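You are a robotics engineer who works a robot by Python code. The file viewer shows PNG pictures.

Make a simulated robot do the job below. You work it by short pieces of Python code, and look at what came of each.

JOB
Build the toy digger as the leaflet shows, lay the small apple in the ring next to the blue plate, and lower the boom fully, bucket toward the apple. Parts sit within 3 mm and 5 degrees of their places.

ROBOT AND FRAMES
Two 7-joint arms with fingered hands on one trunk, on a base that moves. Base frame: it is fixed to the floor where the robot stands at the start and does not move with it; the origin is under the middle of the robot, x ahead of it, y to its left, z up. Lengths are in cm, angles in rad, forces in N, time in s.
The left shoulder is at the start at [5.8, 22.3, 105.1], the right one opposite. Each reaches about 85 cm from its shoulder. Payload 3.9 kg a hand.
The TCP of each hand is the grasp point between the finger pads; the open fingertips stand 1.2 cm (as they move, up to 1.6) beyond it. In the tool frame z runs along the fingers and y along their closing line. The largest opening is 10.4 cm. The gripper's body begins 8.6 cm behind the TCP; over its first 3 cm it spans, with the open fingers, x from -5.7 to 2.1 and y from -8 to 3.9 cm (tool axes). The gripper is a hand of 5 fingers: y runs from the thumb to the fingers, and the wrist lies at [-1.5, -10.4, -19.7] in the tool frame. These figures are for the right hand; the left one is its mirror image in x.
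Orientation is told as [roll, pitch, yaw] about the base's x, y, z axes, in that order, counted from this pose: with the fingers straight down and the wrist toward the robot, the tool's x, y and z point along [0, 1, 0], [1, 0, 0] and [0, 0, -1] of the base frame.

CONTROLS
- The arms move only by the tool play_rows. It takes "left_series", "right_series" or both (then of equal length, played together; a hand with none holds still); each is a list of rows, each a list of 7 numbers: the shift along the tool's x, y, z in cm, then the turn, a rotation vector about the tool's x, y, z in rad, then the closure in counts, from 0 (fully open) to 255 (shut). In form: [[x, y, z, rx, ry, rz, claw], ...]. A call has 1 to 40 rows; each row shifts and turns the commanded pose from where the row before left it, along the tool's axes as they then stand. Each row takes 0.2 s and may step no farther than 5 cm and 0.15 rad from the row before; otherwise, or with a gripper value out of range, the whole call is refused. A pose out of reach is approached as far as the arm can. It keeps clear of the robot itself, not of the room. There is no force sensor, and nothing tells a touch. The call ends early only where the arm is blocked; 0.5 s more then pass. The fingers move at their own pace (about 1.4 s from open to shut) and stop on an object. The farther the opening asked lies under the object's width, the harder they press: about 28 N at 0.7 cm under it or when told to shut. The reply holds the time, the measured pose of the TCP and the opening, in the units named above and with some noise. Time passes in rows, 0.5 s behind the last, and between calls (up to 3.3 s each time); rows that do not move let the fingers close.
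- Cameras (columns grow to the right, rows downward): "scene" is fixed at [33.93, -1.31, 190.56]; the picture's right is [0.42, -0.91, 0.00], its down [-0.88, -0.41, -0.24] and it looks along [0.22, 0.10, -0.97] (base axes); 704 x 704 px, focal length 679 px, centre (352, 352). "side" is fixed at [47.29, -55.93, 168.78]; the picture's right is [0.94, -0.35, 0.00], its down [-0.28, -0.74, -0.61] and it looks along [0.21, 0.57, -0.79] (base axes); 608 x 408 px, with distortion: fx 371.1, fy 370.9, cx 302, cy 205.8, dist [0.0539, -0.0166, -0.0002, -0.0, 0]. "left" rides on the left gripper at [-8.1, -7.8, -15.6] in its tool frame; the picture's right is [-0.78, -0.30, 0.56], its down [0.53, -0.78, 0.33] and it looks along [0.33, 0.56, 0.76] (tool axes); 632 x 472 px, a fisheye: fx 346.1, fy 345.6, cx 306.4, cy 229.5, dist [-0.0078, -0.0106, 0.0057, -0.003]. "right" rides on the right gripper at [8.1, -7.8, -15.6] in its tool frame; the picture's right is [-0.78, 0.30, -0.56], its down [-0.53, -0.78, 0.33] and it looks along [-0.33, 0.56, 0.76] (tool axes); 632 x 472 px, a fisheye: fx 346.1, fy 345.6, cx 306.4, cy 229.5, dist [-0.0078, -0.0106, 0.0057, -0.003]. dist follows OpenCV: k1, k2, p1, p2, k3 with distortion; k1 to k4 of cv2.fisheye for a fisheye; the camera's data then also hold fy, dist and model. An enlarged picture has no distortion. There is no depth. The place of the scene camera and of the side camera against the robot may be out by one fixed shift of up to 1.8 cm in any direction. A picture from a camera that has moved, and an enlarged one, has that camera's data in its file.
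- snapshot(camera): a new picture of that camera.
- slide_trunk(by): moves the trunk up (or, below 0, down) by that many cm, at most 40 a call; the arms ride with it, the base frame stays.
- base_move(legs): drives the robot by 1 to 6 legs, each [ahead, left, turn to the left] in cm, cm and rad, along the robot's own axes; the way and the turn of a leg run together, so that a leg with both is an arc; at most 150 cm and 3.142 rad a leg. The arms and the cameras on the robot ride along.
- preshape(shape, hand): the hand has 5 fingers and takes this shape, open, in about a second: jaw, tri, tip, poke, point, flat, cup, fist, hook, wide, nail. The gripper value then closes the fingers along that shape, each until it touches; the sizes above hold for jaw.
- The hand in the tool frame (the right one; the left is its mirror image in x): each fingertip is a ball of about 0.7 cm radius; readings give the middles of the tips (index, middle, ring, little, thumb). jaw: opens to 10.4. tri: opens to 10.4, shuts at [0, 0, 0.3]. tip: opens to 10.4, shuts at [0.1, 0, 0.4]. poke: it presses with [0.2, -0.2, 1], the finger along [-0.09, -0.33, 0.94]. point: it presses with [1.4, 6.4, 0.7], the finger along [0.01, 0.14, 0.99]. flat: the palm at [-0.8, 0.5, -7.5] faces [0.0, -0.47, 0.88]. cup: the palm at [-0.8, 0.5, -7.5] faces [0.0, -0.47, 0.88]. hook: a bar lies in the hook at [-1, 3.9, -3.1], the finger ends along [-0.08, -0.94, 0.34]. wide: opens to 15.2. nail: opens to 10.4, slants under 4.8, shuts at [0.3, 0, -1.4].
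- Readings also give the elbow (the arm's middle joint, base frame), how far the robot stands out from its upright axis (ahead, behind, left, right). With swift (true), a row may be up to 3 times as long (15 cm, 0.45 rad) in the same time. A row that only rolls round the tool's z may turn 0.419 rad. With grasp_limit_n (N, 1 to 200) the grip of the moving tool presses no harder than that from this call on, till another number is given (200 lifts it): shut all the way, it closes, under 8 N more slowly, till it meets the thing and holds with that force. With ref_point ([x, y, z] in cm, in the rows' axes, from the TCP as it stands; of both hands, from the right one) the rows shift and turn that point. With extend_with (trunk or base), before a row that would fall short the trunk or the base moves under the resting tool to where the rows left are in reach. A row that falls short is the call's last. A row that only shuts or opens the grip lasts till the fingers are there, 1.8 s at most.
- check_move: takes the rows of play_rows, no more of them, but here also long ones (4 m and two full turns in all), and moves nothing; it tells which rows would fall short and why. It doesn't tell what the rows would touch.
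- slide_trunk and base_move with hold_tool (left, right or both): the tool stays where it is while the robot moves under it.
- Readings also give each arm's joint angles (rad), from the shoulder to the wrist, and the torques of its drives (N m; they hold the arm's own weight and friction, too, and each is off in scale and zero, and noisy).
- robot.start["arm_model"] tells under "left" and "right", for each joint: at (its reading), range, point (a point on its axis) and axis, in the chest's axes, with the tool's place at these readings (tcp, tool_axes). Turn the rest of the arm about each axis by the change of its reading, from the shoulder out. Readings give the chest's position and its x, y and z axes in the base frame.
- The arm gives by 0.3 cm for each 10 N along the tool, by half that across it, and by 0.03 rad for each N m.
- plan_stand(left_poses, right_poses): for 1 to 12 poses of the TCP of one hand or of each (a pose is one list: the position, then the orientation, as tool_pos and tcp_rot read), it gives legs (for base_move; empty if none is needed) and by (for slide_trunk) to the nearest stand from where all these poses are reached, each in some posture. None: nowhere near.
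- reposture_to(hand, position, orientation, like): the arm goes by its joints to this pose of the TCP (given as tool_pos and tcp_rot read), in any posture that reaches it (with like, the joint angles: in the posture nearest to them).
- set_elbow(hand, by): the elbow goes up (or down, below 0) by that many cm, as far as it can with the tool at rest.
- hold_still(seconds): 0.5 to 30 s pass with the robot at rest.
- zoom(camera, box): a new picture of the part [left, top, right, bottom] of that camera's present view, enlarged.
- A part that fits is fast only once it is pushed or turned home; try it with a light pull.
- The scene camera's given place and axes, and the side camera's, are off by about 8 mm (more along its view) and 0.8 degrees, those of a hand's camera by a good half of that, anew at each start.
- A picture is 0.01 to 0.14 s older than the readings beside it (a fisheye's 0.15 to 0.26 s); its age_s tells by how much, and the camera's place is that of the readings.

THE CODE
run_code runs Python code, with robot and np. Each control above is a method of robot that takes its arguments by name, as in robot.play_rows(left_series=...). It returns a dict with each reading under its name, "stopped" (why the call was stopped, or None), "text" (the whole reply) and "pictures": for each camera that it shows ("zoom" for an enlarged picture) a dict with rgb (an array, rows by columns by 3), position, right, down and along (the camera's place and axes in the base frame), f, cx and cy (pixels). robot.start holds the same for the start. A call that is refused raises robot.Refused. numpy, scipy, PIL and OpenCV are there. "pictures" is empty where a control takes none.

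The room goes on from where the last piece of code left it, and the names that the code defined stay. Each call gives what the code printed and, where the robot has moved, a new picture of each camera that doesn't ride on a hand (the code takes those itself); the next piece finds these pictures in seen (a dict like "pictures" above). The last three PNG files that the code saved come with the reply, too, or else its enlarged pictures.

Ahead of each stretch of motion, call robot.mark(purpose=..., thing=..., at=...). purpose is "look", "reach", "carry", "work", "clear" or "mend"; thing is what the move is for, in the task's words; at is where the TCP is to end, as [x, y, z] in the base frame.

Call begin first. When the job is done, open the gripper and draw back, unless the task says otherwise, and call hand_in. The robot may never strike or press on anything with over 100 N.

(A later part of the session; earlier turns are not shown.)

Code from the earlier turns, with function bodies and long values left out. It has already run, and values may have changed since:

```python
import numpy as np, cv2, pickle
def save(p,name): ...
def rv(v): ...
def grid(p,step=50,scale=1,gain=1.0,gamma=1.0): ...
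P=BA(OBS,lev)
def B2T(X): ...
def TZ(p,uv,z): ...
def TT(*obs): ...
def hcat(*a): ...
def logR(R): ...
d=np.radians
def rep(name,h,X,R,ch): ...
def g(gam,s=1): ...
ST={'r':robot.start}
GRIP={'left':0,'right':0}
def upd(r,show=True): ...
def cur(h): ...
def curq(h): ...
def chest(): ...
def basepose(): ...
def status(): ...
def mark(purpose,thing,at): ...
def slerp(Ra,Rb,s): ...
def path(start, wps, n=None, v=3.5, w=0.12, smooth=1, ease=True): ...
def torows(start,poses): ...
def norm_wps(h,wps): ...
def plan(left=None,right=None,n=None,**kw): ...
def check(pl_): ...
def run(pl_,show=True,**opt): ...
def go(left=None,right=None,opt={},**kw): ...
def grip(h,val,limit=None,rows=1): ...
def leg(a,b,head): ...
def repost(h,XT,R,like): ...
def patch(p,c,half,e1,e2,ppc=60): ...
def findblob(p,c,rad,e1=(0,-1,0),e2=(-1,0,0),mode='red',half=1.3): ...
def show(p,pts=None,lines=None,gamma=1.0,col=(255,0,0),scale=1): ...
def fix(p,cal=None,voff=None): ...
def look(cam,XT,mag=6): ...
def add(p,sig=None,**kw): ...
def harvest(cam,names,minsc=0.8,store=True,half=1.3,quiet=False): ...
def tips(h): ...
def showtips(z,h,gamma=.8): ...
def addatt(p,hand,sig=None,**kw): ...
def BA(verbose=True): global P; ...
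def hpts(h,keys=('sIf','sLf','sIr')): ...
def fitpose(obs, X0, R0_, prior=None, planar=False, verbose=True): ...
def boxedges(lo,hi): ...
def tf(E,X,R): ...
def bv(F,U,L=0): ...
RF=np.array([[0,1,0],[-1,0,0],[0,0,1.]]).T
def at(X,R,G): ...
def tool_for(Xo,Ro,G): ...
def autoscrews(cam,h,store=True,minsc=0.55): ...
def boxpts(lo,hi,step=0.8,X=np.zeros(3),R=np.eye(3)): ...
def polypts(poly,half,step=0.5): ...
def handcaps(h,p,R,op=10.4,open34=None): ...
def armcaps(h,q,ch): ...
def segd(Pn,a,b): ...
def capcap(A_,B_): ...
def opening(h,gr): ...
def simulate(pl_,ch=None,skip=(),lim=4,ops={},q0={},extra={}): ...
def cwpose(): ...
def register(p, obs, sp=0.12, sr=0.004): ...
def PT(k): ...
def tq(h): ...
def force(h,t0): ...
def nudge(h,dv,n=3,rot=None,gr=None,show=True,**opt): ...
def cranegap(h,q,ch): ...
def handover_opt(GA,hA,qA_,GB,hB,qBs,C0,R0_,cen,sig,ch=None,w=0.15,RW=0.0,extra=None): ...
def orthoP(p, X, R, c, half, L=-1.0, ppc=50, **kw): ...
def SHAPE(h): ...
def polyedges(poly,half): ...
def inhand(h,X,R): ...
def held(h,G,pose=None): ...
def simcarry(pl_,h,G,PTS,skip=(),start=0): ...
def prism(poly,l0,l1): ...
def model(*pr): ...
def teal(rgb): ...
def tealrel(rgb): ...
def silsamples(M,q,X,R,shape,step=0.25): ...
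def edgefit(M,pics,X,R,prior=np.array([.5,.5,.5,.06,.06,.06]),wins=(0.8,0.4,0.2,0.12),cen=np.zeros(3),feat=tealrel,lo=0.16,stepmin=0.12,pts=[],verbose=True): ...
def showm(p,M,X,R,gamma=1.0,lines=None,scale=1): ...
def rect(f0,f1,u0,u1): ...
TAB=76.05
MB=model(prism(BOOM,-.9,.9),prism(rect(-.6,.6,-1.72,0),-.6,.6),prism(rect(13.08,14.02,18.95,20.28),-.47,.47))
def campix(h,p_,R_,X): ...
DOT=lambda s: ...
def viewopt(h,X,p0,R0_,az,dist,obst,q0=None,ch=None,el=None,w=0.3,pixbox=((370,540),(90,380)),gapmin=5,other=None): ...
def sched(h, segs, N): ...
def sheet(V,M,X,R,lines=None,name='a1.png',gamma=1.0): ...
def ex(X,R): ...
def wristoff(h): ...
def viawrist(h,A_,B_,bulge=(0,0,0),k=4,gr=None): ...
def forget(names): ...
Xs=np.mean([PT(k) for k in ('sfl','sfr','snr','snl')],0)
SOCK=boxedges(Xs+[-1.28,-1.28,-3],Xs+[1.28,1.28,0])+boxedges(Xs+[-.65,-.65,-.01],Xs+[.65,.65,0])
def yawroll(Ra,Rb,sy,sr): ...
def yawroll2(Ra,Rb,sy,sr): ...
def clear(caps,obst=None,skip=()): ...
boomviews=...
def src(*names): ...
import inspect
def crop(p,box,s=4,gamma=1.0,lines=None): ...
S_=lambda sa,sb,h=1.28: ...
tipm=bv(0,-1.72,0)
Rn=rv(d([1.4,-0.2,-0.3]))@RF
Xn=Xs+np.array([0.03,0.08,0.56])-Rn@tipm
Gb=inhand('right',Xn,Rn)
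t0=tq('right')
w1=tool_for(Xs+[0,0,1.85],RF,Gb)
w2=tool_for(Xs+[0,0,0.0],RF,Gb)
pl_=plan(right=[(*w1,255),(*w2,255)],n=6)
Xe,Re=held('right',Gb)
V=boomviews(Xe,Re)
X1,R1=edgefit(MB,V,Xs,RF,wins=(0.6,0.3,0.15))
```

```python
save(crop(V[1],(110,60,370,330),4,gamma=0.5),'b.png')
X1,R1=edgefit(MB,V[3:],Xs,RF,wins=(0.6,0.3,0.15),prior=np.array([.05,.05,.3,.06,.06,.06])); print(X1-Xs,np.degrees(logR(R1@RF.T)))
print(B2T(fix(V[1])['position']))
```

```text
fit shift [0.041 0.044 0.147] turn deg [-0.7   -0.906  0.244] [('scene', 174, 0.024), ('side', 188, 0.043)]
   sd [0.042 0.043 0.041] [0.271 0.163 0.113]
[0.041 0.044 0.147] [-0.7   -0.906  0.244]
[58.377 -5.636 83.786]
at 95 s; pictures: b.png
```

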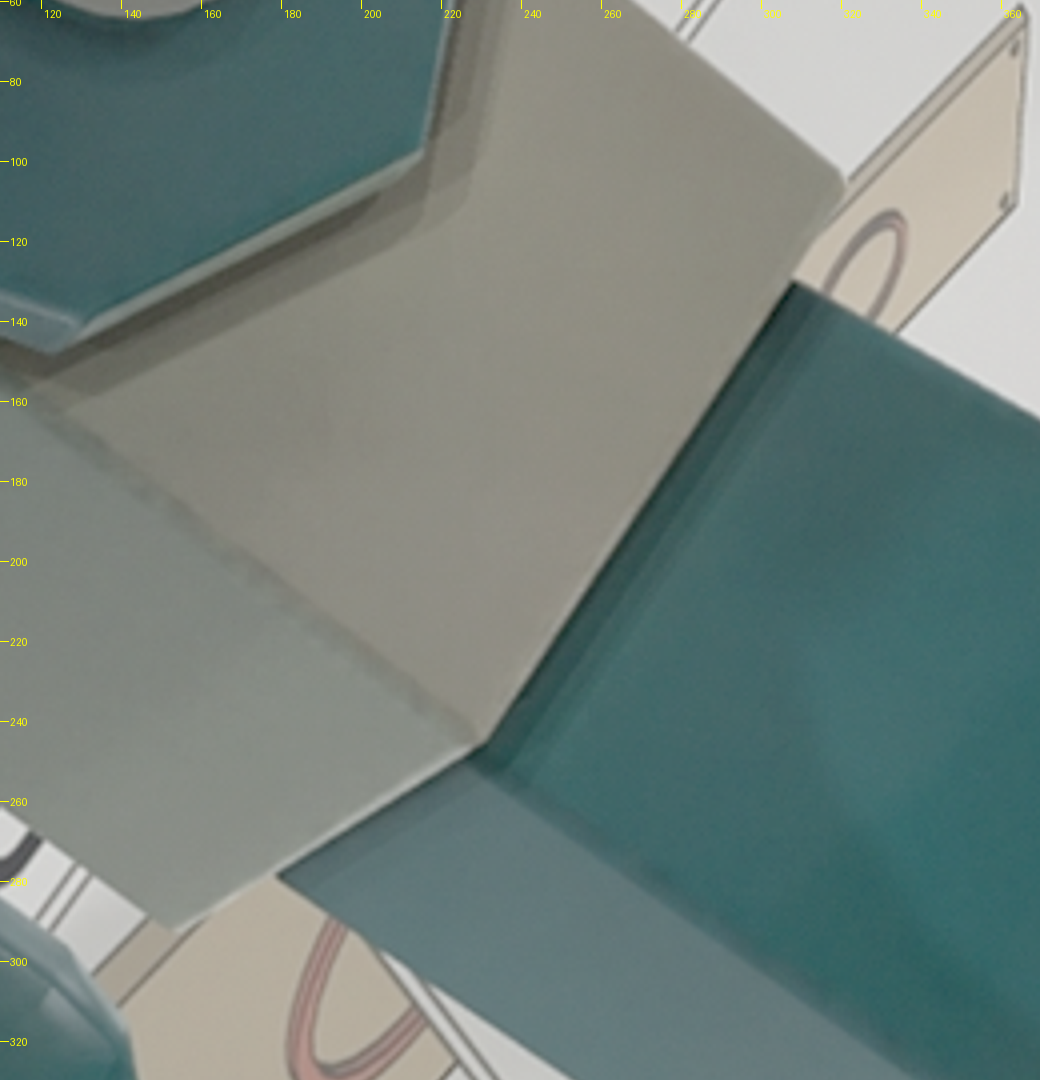

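```python
pA=cur('right')[0]
nudge('right',[0,0,1.4+0.55],n=4); print('force',force('right',t0), np.array(ST['r']['right_fingertips']).round(1).tolist())
Xe,Re=held('right',Gb); print(Xe-Xs,np.degrees(logR(Re@RF.T)))
V=boomviews(Xe,Re); X1,R1=edgefit(MB,V[3:],Xs,RF,wins=(0.6,0.3,0.15),prior=np.array([.05,.05,.3,.06,.06,.06])); print(X1-Xs,np.degrees(logR(R1@RF.T)))
save(crop(V[1],(110,60,370,330),3,gamma=0.5),'b.png')
```

```text
t 97.0 right [73.898  3.502 92.14 ] moved [ 0.09  -0.044  0.73 ] turned [-0.01   0.019  0.001] open 1.84
force [-0.893  0.493 -0.006] [[0.8, 1.6, 0.4], [-0.9, 1.7, 0.4], [-2.5, -0.4, -6.6], [-3.7, -0.5, -7.2], [-0.2, -2.1, 0.3]]
[ 0.066 -0.112  0.586] [ 0.134 -0.008 -0.272]
fit shift [0.054 0.027 0.584] turn deg [-0.934 -0.227 -0.274] [('scene', 168, 0.03), ('side', 187, 0.043)]
   sd [0.039 0.041 0.042] [0.288 0.163 0.117]
[0.054 0.027 0.584] [-0.934 -0.227 -0.274]
at 97 s; pictures: scene, side, b.png
```

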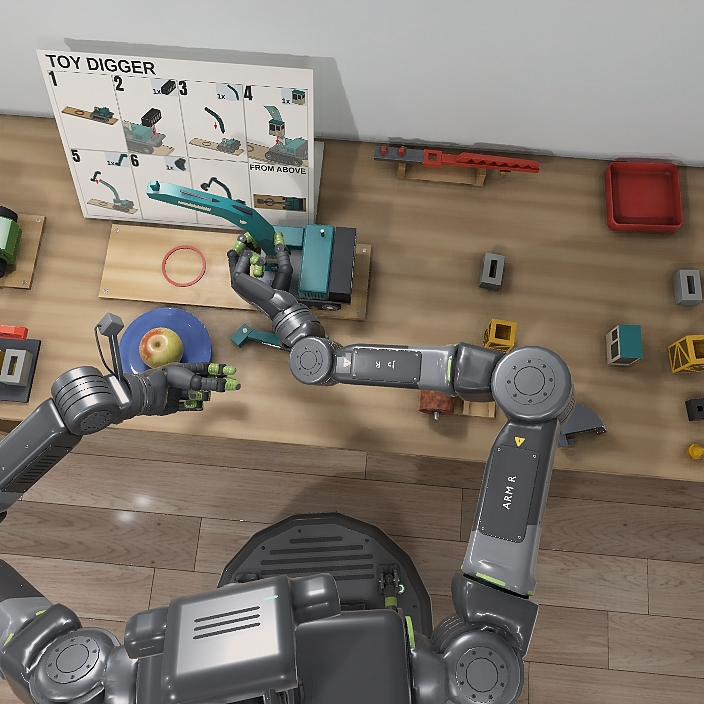

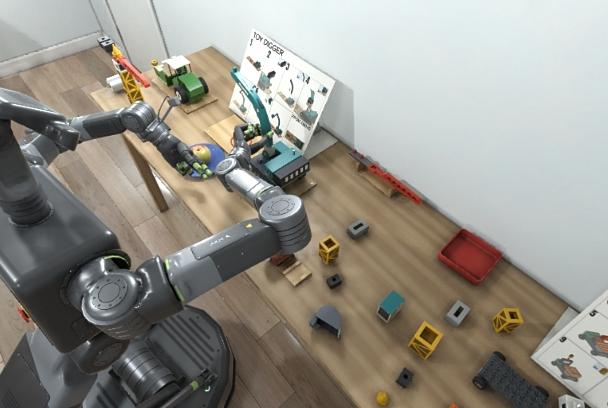

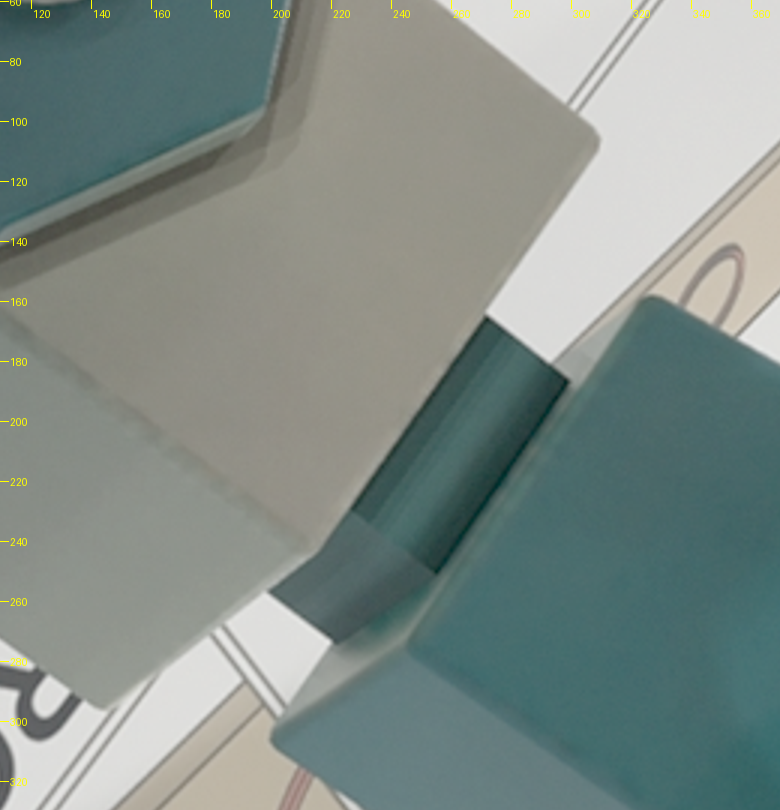

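```python
nudge('right',[0,0.05,-0.55],n=2,show=False) if False else None
p_,R_=cur('right')
def rows_T(h,steps,gr=None):
    # steps: list of (dv, rot, n) in table frame
    p_,R_=cur(h); gr=GRIP[h] if gr is None else gr; out=[]
    for dv,rot,n in steps:
        for i in range(n):
            out.append([float(x) for x in (*(R_.T@np.array(dv,float)/n),*(R_.T@np.array(rot,float)/n))]+[int(gr)]); R_=rv(np.array(rot,float)/n)@R_
    return out
r=robot.play_rows(right_series=rows_T('right',[([0,0.04,-0.55],[0,0,0],2),([0.03,0,-2.2],[-0.012,0.028,0],5)])); upd(r,False)
print(cur('right')[0],'force',force('right',t0), np.array(ST['r']['right_fingertips']).round(1).tolist())
Xe,Re=held('right',Gb); print(Xe-Xs,np.degrees(logR(Re@RF.T)))
V=boomviews(Xe,Re); X1,R1=edgefit(MB,V[3:],Xs,RF,wins=(0.6,0.3,0.15),prior=np.array([.05,.05,.3,.06,.06,.06])); print(X1-Xs,np.degrees(logR(R1@RF.T)))
save(crop(V[1],(110,60,370,330),3,gamma=0.5),'b.png')
```

```text
[73.808  3.834 90.84 ] force [-0.384  0.502 23.602] [[0.7, 1.5, 0.4], [-1.1, 1.7, 0.4], [-2.5, -0.4, -6.6], [-3.7, -0.5, -7.2], [-0.8, -2.2, 0.2]]
[-0.017  0.233 -0.716] [ 0.248 -0.003  0.129]
fit shift [0.045 0.176 0.126] turn deg [-3.399 -0.82  -0.335] [('scene', 171, 0.022), ('side', 189, 0.037)]
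   sd [0.046 0.052 0.052] [0.314 0.164 0.118]
[0.045 0.176 0.126] [-3.399 -0.82  -0.335]
at 99 s; pictures: scene, side, b.png
```

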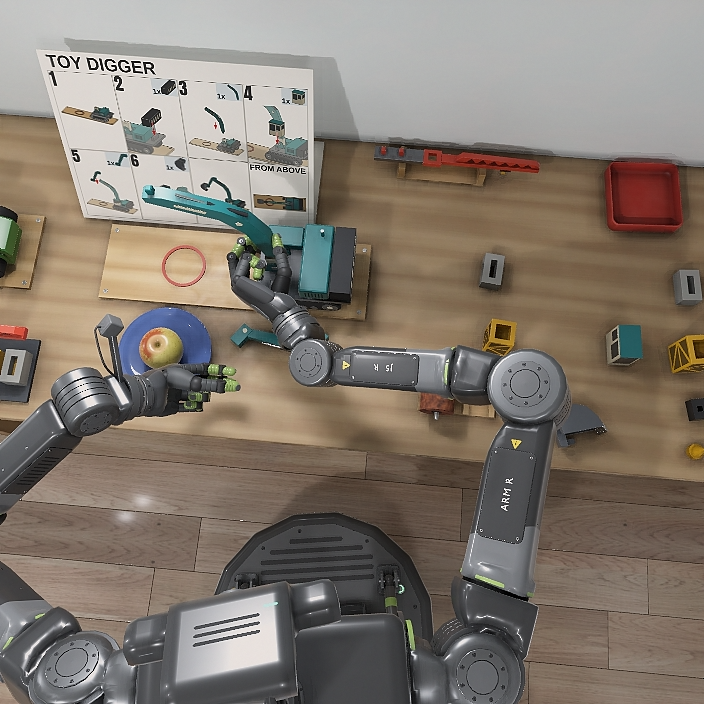

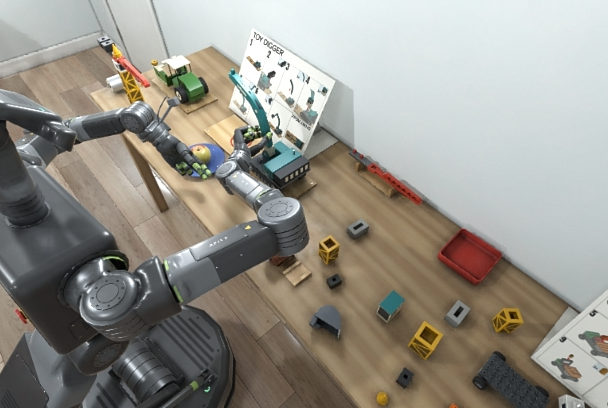

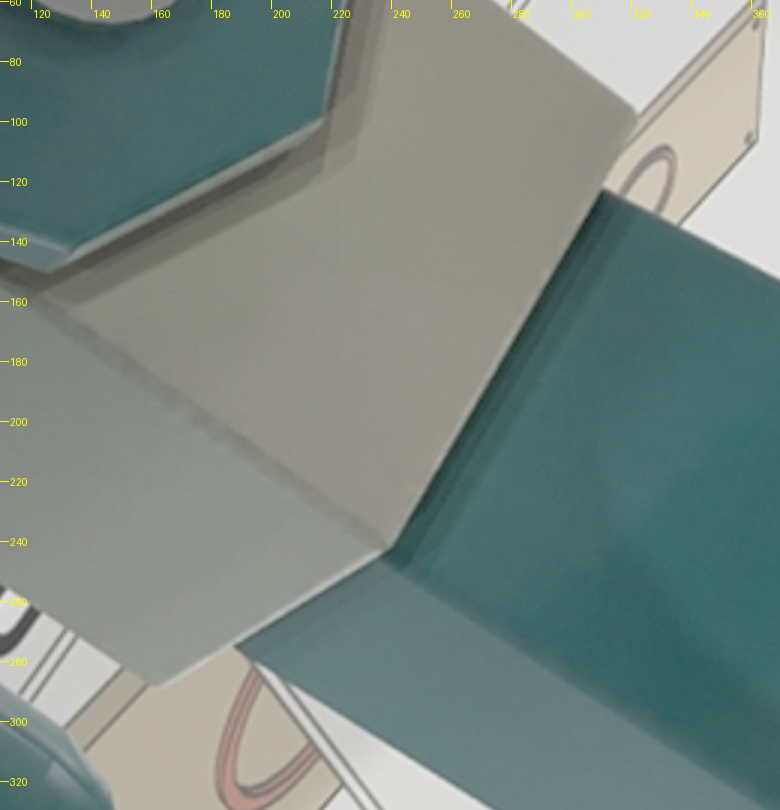

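```python
r=robot.play_rows(right_series=rows_T('right',[([-0.03,-0.1,1.65],[0.012,-0.028,0],3),([0,-0.1,0.55],[0,0,0],2)])); upd(r,False)
print(cur('right')[0],'force',force('right',t0), np.array(ST['r']['right_fingertips']).round(1).tolist())
Xe,Re=held('right',Gb); print(Xe-Xs,np.degrees(logR(Re@RF.T)))
V=boomviews(Xe,Re); X1,R1=edgefit(MB,V[3:],Xs,RF,wins=(0.6,0.3,0.15),prior=np.array([.05,.05,.3,.06,.06,.06])); print(X1-Xs,np.degrees(logR(R1@RF.T)))
save(crop(V[1],(110,60,370,330),3,gamma=0.5),'b.png')
```

```text
[73.935  3.659 91.15 ] force [ 1.31   4.479 -4.624] [[0.9, 1.6, 0.3], [-0.9, 1.8, 0.4], [-2.5, -0.4, -6.6], [-3.7, -0.5, -7.2], [-0.4, -2.0, 0.2]]
[ 0.071  0.012 -0.4  ] [-0.281  0.434  0.005]
fit shift [0.041 0.096 0.138] turn deg [-1.673 -0.88  -0.407] [('scene', 169, 0.024), ('side', 185, 0.046)]
   sd [0.044 0.048 0.046] [0.304 0.163 0.119]
[0.041 0.096 0.138] [-1.673 -0.88  -0.407]
at 100 s; pictures: scene, side, b.png
```

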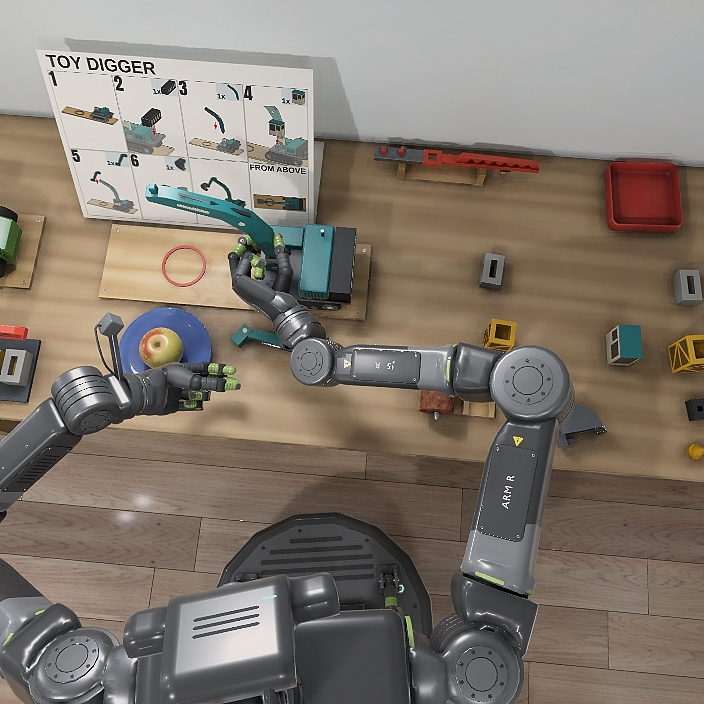

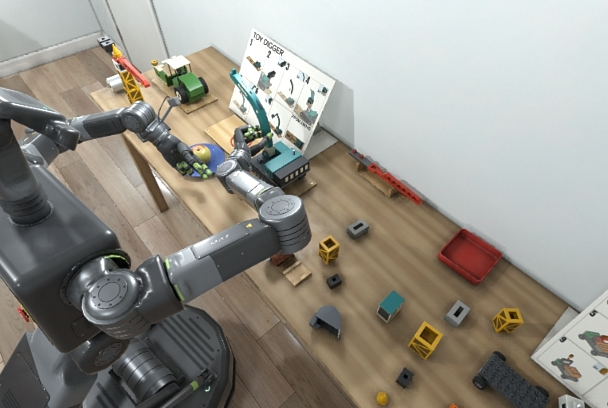

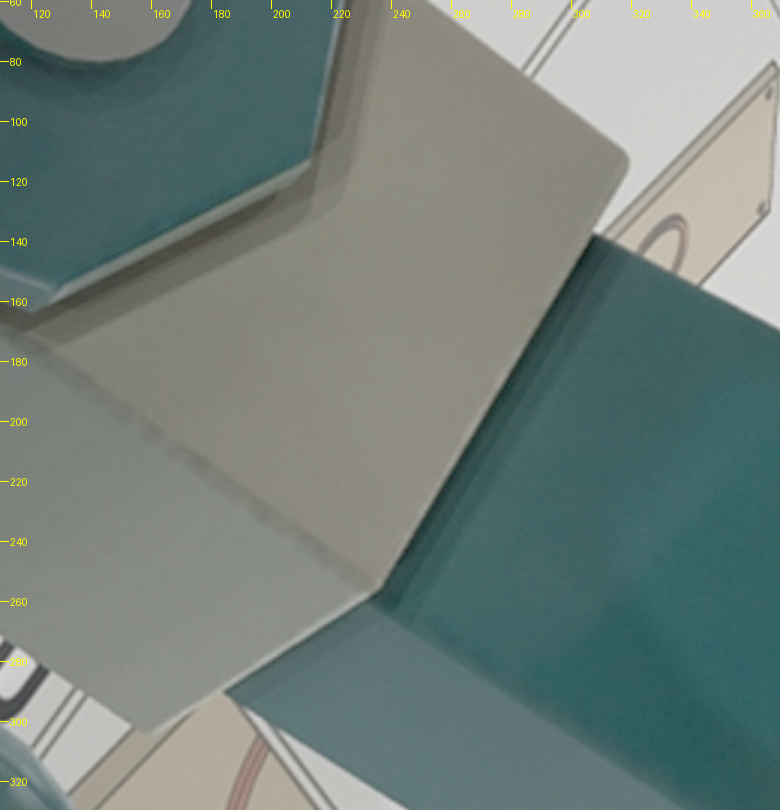

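```python
r=robot.play_rows(right_series=rows_T('right',[([0,0.12,0.2],[0,0,0],2)])); upd(r,False)
print(cur('right')[0],'force',force('right',t0), np.array(ST['r']['right_fingertips']).round(1).tolist())
Xe,Re=held('right',Gb); print(Xe-Xs,np.degrees(logR(Re@RF.T)))
V=boomviews(Xe,Re); X1,R1=edgefit(MB,V[3:],Xs,RF,wins=(0.6,0.3,0.15),prior=np.array([.05,.05,.3,.06,.06,.06])); print(X1-Xs,np.degrees(logR(R1@RF.T)))
save(crop(V[1],(110,60,370,330),3,gamma=0.5),'b.png')
```

```text
[74.022  3.52  91.79 ] force [-1.436 -0.84  -0.158] [[0.9, 1.6, 0.3], [-1.1, 1.8, 0.4], [-2.5, -0.4, -6.6], [-3.7, -0.5, -7.2], [-0.6, -2.0, 0.2]]
[ 0.186 -0.113  0.239] [-0.097  0.043 -0.28 ]
fit shift [0.034 0.024 0.798] turn deg [-1.362 -0.545 -1.088] [('scene', 171, 0.032), ('side', 184, 0.047)]
   sd [0.036 0.04  0.043] [0.304 0.155 0.121]
[0.034 0.024 0.798] [-1.362 -0.545 -1.088]
at 101 s; pictures: scene, side, b.png
```

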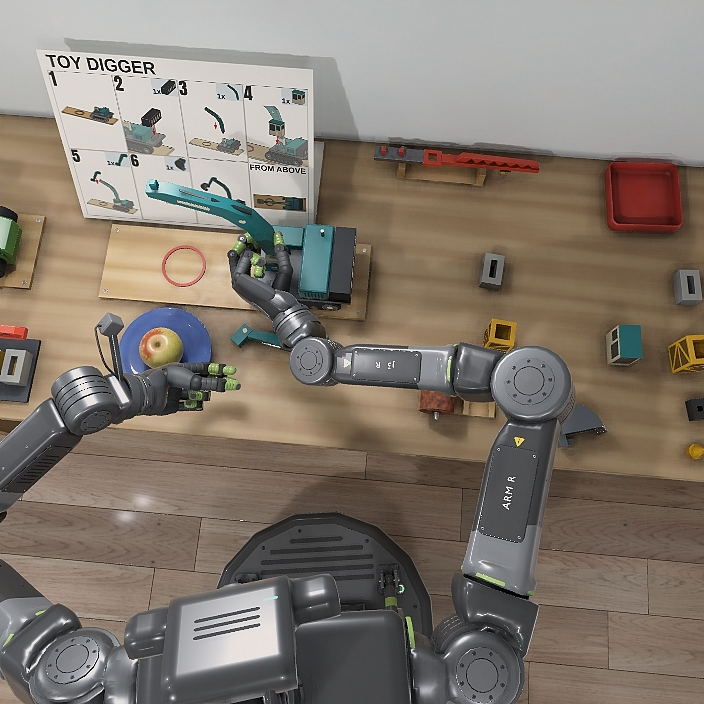

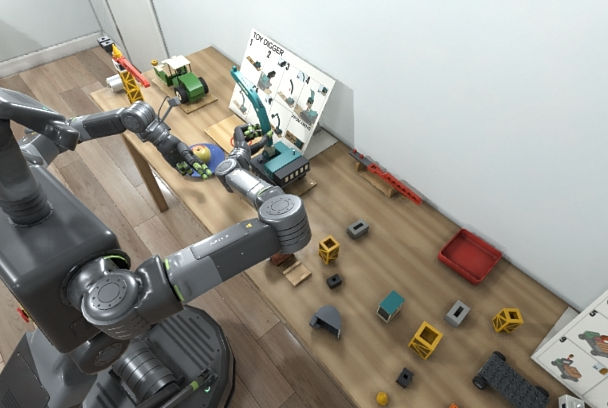

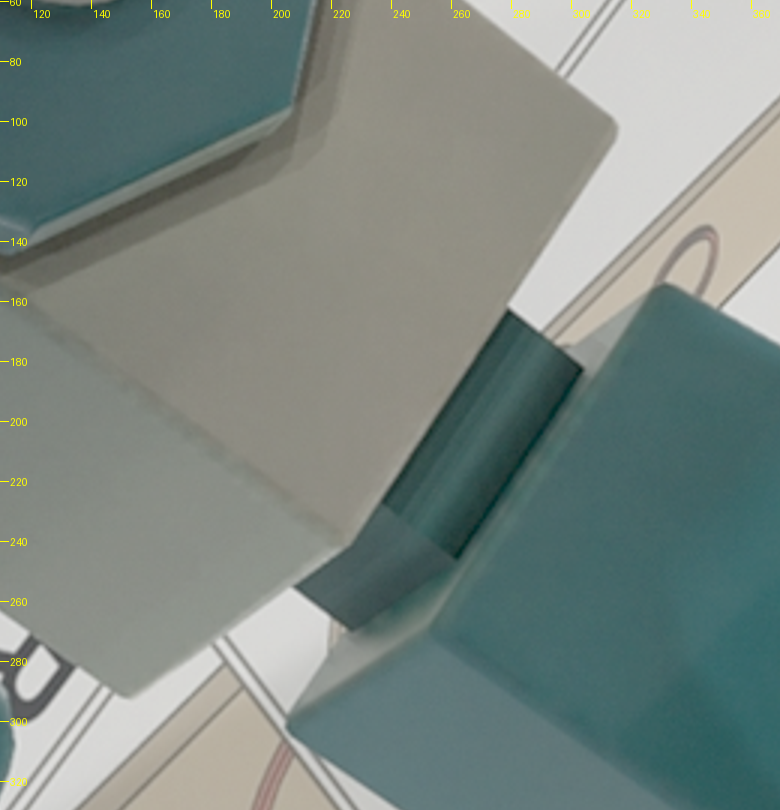

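```python
t1=tq('right'); z0=cur('right')[0].copy()
mark('mend','boom',cur('right')[0]+[0,0,-0.7])
r=robot.play_rows(right_series=rows_T('right',[([0,0,-0.62],[0,0,0],2),([0,-0.03,-1.25],[-0.004,0.016,0],3)])); upd(r,False)
print(cur('right')[0],cur('right')[0]-z0,'force',force('right',t1), np.array(ST['r']['right_fingertips']).round(1).tolist())
Xe,Re=held('right',Gb); print(Xe-Xs,np.degrees(logR(Re@RF.T)))
Vp=boomviews(Xe,Re); X1,R1=edgefit(MB,Vp[3:],Xs,RF,wins=(0.6,0.3,0.15),prior=np.array([.05,.05,.3,.06,.06,.06])); print(X1-Xs,np.degrees(logR(R1@RF.T)))
r=robot.play_rows(right_series=rows_T('right',[([0,0.03,1.25],[0.004,-0.016,0],3),([0,0,0.25],[0,0,0],1)])); upd(r,False)
print(cur('right')[0],cur('right')[0]-z0,'force',force('right',t1), np.array(ST['r']['right_fingertips']).round(1).tolist())
Xe,Re=held('right',Gb); print(Xe-Xs,np.degrees(logR(Re@RF.T)))
V=boomviews(Xe,Re); X1,R1=edgefit(MB,V[3:],Xs,RF,wins=(0.6,0.3,0.15),prior=np.array([.05,.05,.3,.06,.06,.06])); print(X1-Xs,np.degrees(logR(R1@RF.T)))
save(hcat(crop(Vp[1],(110,60,370,330),3,gamma=0.5),crop(V[1],(110,60,370,330),3,gamma=0.5)),'b.png')
```

```text
[73.972  3.645 90.93 ] [-0.049  0.125 -0.86 ] force [-1.553  0.665 16.552] [[0.8, 1.5, 0.4], [-1.0, 1.7, 0.4], [-2.5, -0.4, -6.6], [-3.7, -0.5, -7.2], [-0.8, -2.2, 0.2]]
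[ 0.177  0.063 -0.626] [ 0.489 -0.394 -0.045]
fit shift [0.043 0.103 0.127] turn deg [-1.858 -0.872 -1.264] [('scene', 169, 0.025), ('side', 182, 0.045)]
   sd [0.048 0.05  0.049] [0.323 0.175 0.122]
[0.043 0.103 0.127] [-1.858 -0.872 -1.264]
[73.861  3.633 91.18 ] [-0.16   0.113 -0.61 ] force [ 1.705  3.564 -3.533] [[0.9, 1.6, 0.4], [-0.8, 1.7, 0.4], [-2.5, -0.4, -6.6], [-3.7, -0.5, -7.2], [-0.7, -2.0, 0.2]]
[ 0.037  0.025 -0.374] [ 0.193 -0.062 -0.092]
fit shift [0.041 0.114 0.132] turn deg [-2.204 -0.862 -1.261] [('scene', 171, 0.024), ('side', 186, 0.048)]
   sd [0.042 0.044 0.046] [0.293 0.159 0.117]
[0.041 0.114 0.132] [-2.204 -0.862 -1.261]
at 103 s; pictures: scene, side, b.png
```

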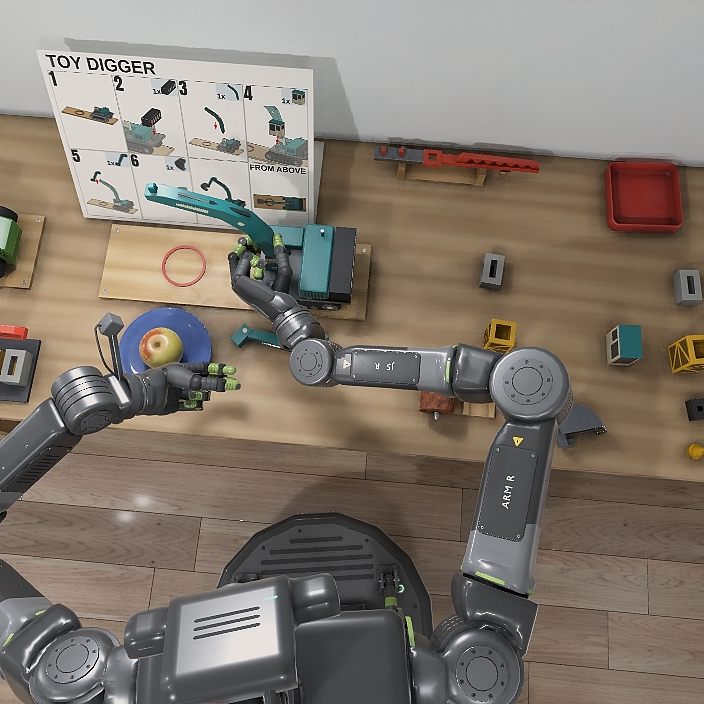

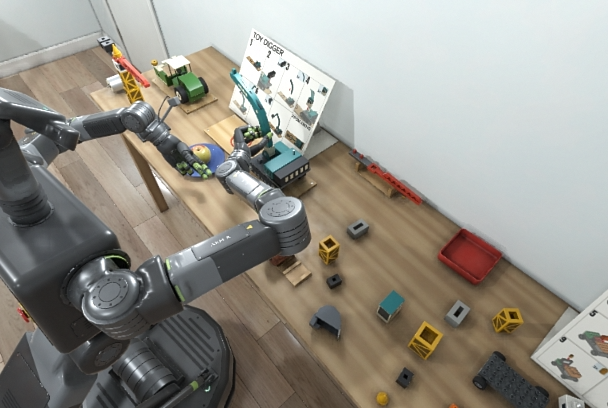

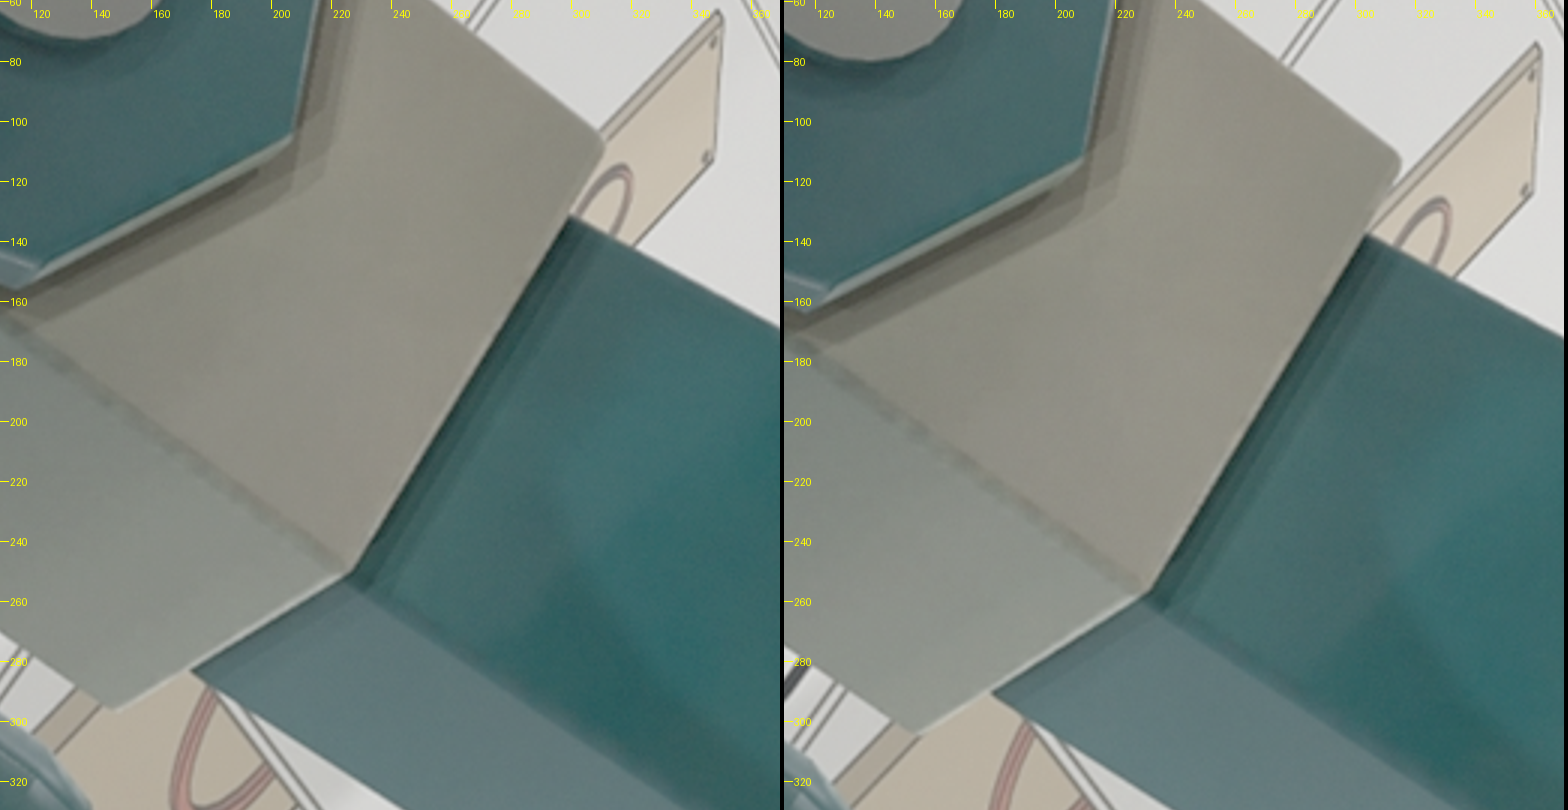

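```python
XB,RB=X1.copy(),R1.copy()
z1=robot.zoom(camera='scene',box=[245,80,320,170])['pictures']['zoom']
z2=robot.zoom(camera='scene',box=[245,170,315,225])['pictures']['zoom']
z3=look('scene',[65.3,-56.6,80],12); z4=look('side',[65.3,-56.6,80],10)
save(hcat(z1['rgb'],z2['rgb']),'a.png'); save(hcat(grid(z3),grid(z4)),'b.png')
print([k for k in P.keys()])
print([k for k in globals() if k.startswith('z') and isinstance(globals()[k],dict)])
```

```text
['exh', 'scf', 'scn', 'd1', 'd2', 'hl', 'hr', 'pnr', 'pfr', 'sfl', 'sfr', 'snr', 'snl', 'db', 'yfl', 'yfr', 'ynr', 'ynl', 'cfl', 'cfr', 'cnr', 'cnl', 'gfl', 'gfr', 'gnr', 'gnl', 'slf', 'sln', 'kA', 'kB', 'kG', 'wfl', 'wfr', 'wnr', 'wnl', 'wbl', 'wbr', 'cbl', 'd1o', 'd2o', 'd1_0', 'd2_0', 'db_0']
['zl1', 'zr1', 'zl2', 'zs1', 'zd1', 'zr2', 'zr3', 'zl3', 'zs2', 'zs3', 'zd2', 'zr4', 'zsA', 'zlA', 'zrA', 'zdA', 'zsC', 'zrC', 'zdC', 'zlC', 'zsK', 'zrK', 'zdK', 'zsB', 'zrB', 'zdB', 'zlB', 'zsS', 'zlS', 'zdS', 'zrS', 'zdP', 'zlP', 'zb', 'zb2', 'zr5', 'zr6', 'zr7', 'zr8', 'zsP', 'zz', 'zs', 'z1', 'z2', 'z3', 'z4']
at 103 s; pictures: a.png, b.png
```

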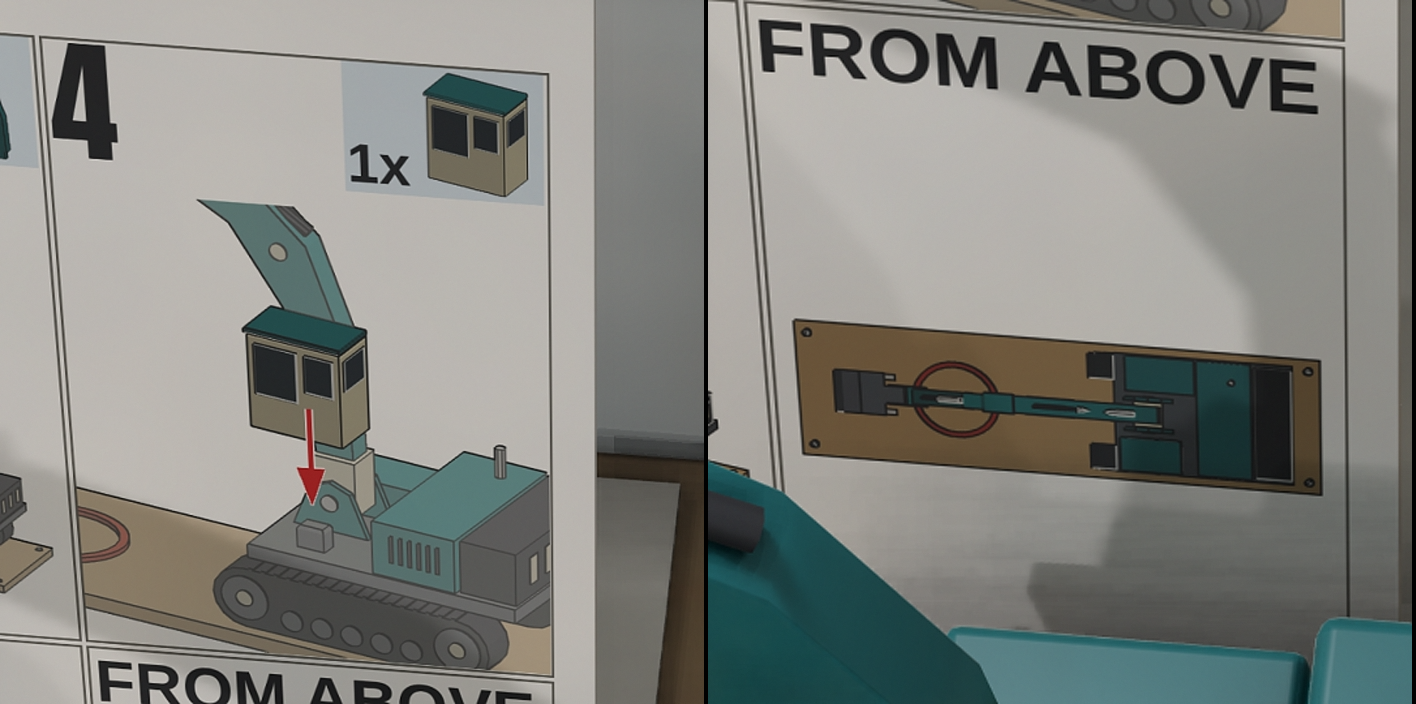

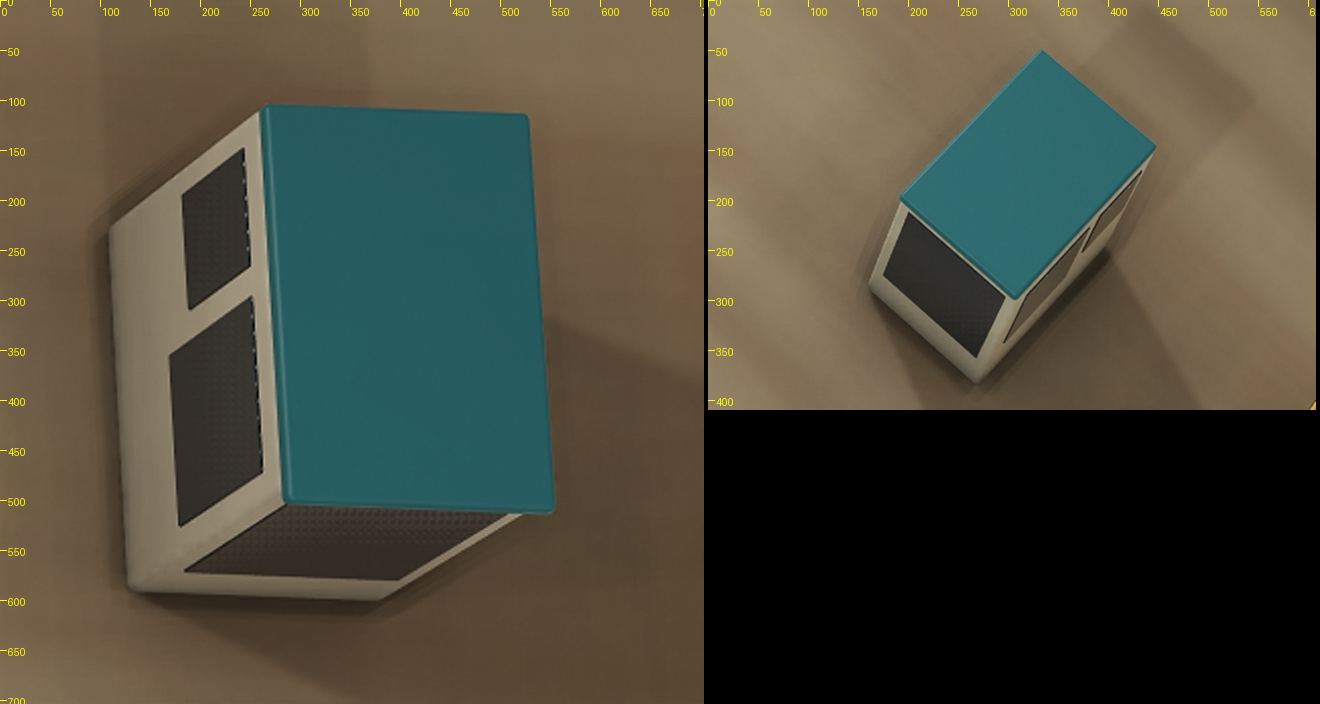

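```python
for nm,u,v in (('roof rear-left(+b)',(262,103),(334,49)),('roof rear-right',(529,113),(449,146)),('roof front-right',(555,514),(306,299)),('roof front-left',(284,503),(191,198)),('bottom front-left',(127,590),(160,287)),('bottom front-right',(381,601),(268,384))):
    print(nm,TT((z3,u),(z4,v)), TZ(z3,u,82.0 if 'roof' in nm else TAB),TZ(z4,v,82.0 if 'roof' in nm else TAB))
print('bottom rear-left',TZ(z3,(108,229),TAB))
zp=look('left',[69.9,2.55,83.5],6); zq=look('side',[69.9,2.55,83.5],10); zq2=look('scene',[69.9,2.55,83.5],10); zq3=look('right',[69.9,2.55,83.5],4)
PEG=boxedges([69.3,1.75,82.4],[70.5,3.35,83.9]) if False else None
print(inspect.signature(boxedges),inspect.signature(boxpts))
save(hcat(grid(zp,gamma=0.7),grid(zq3,gamma=0.7)),'a.png'); save(hcat(grid(zq,gamma=0.7),grid(zq2,gamma=0.7)),'b.png')
```

```text
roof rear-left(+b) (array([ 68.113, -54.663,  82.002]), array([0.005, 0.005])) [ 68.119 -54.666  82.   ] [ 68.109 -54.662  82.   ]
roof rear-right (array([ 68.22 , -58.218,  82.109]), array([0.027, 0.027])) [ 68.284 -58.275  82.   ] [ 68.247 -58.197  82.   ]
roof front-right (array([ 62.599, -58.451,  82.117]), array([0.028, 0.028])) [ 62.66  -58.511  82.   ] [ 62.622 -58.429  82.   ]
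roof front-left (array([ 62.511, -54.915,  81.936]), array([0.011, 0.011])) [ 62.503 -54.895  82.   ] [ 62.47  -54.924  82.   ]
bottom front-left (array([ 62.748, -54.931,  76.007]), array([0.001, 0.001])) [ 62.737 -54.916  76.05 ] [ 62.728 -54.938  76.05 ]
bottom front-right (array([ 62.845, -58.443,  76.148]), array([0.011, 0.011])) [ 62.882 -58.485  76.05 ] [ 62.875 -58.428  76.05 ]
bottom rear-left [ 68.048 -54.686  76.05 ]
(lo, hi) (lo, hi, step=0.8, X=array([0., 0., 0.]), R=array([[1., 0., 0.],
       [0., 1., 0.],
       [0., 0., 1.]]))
at 103 s; pictures: a.png, b.png
```

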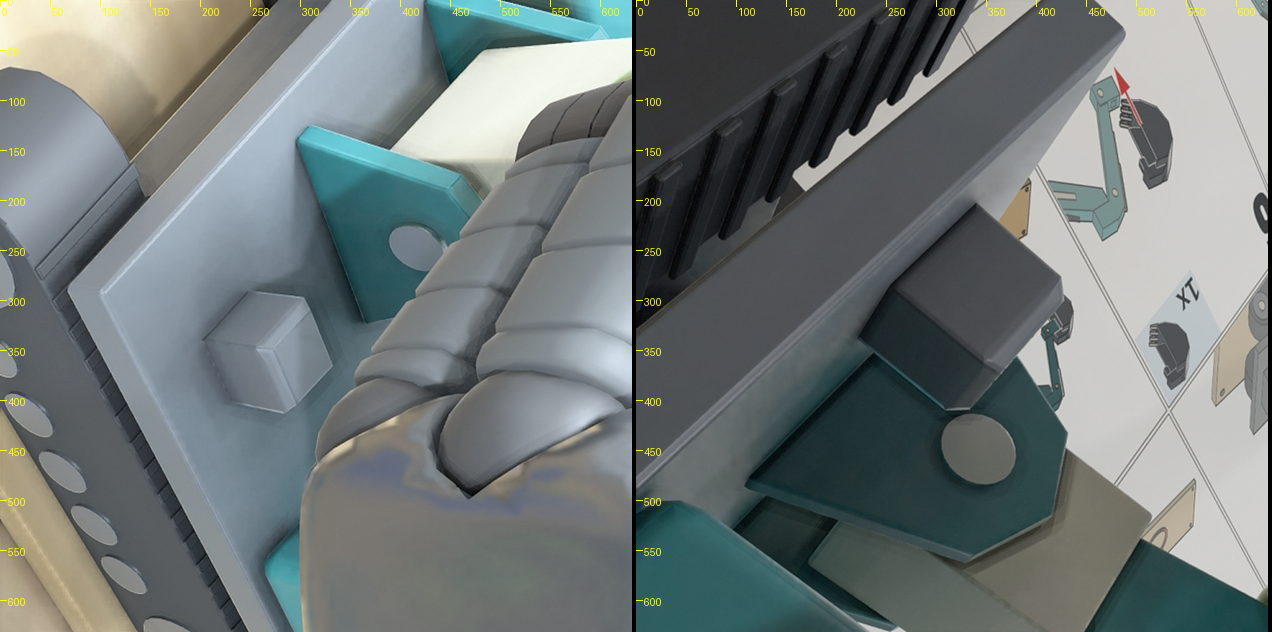

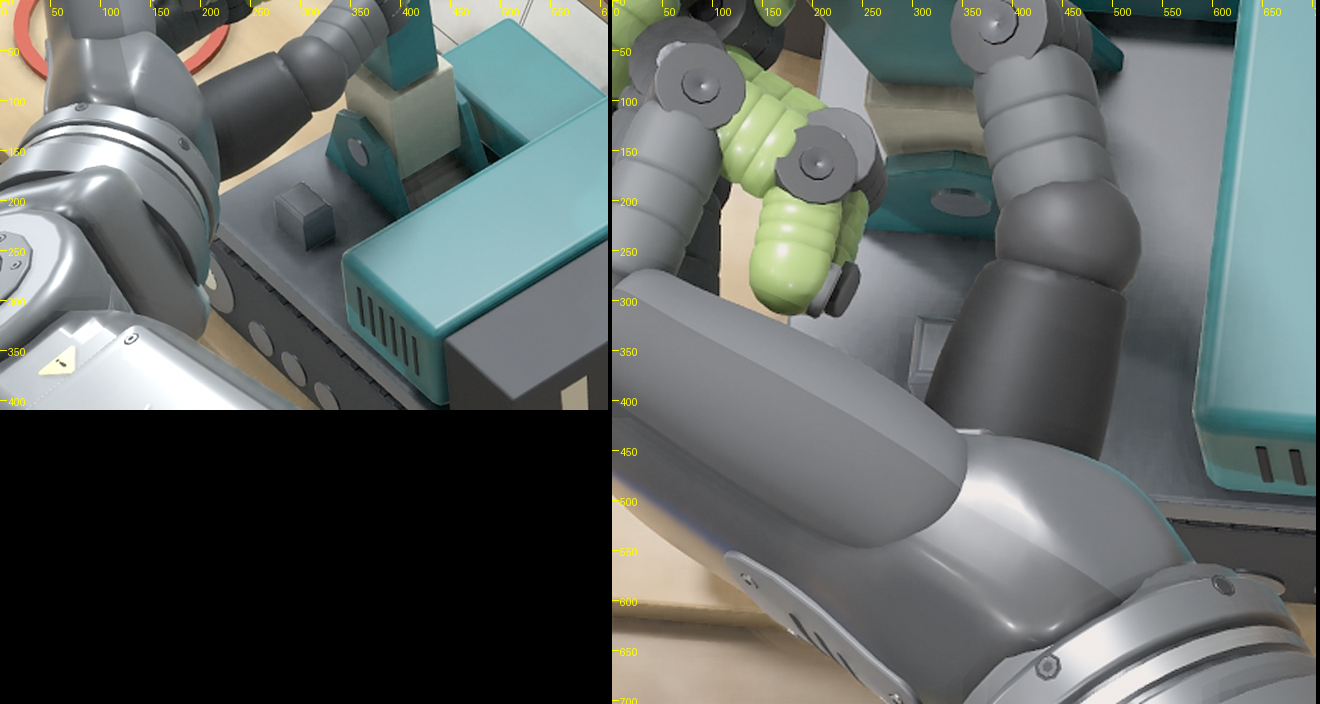

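```python
for nm,u,v,w in (('base +b -a',(202,339),(340,203),(279,226)),('base -b -a',(236,408),(256,283),(308,251)),('ch +b -a',(257,347),(424,275),None),('ch -b -a',(284,413),(348,361),(305,222))):
    print(nm,TT((zp,u),(zq3,v)), TT((zp,u),(zq3,v),(zq,w)) if w else '')
print(TZ(zp,(249,291),82.4),TZ(zp,(202,339),82.4),TZ(zp,(236,408),82.4),TZ(zq,(334,234),82.4),TZ(zq,(308,251),82.4),TZ(zq,(279,226),82.4))
print('deck corner',TT((zp,(100,293)),(zq3,(490,33))),TZ(zp,(100,293),82.4))
# rectify the leaflet's top view by the board corners
z2=robot.zoom(camera='scene',box=[250,185,312,222])['pictures']['zoom']; save(grid(z2),'a.png')
```

```text
base +b -a (array([69.332,  3.346, 82.567]), array([0.172, 0.172])) (array([69.314,  3.294, 82.526]), array([0.194, 0.164, 0.077]))
base -b -a (array([69.27 ,  1.684, 82.624]), array([0.228, 0.228])) (array([69.262,  1.661, 82.605]), array([0.236, 0.223, 0.035]))
ch +b -a (array([69.342,  3.369, 83.775]), array([0.178, 0.178])) 
ch -b -a (array([69.328,  1.768, 83.776]), array([0.159, 0.159])) (array([69.333,  1.755, 83.766]), array([0.159, 0.161, 0.018]))
[70.848  2.96  82.4  ] [69.622  3.007 82.4  ] [69.648  1.188 82.4  ] [70.444  1.848 82.4  ] [69.347  1.79  82.4  ] [69.324  3.307 82.4  ]
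deck corner (array([68.034,  5.702, 82.523]), array([0.168, 0.168])) [68.285  5.453 82.4  ]
at 103 s; pictures: a.png
```

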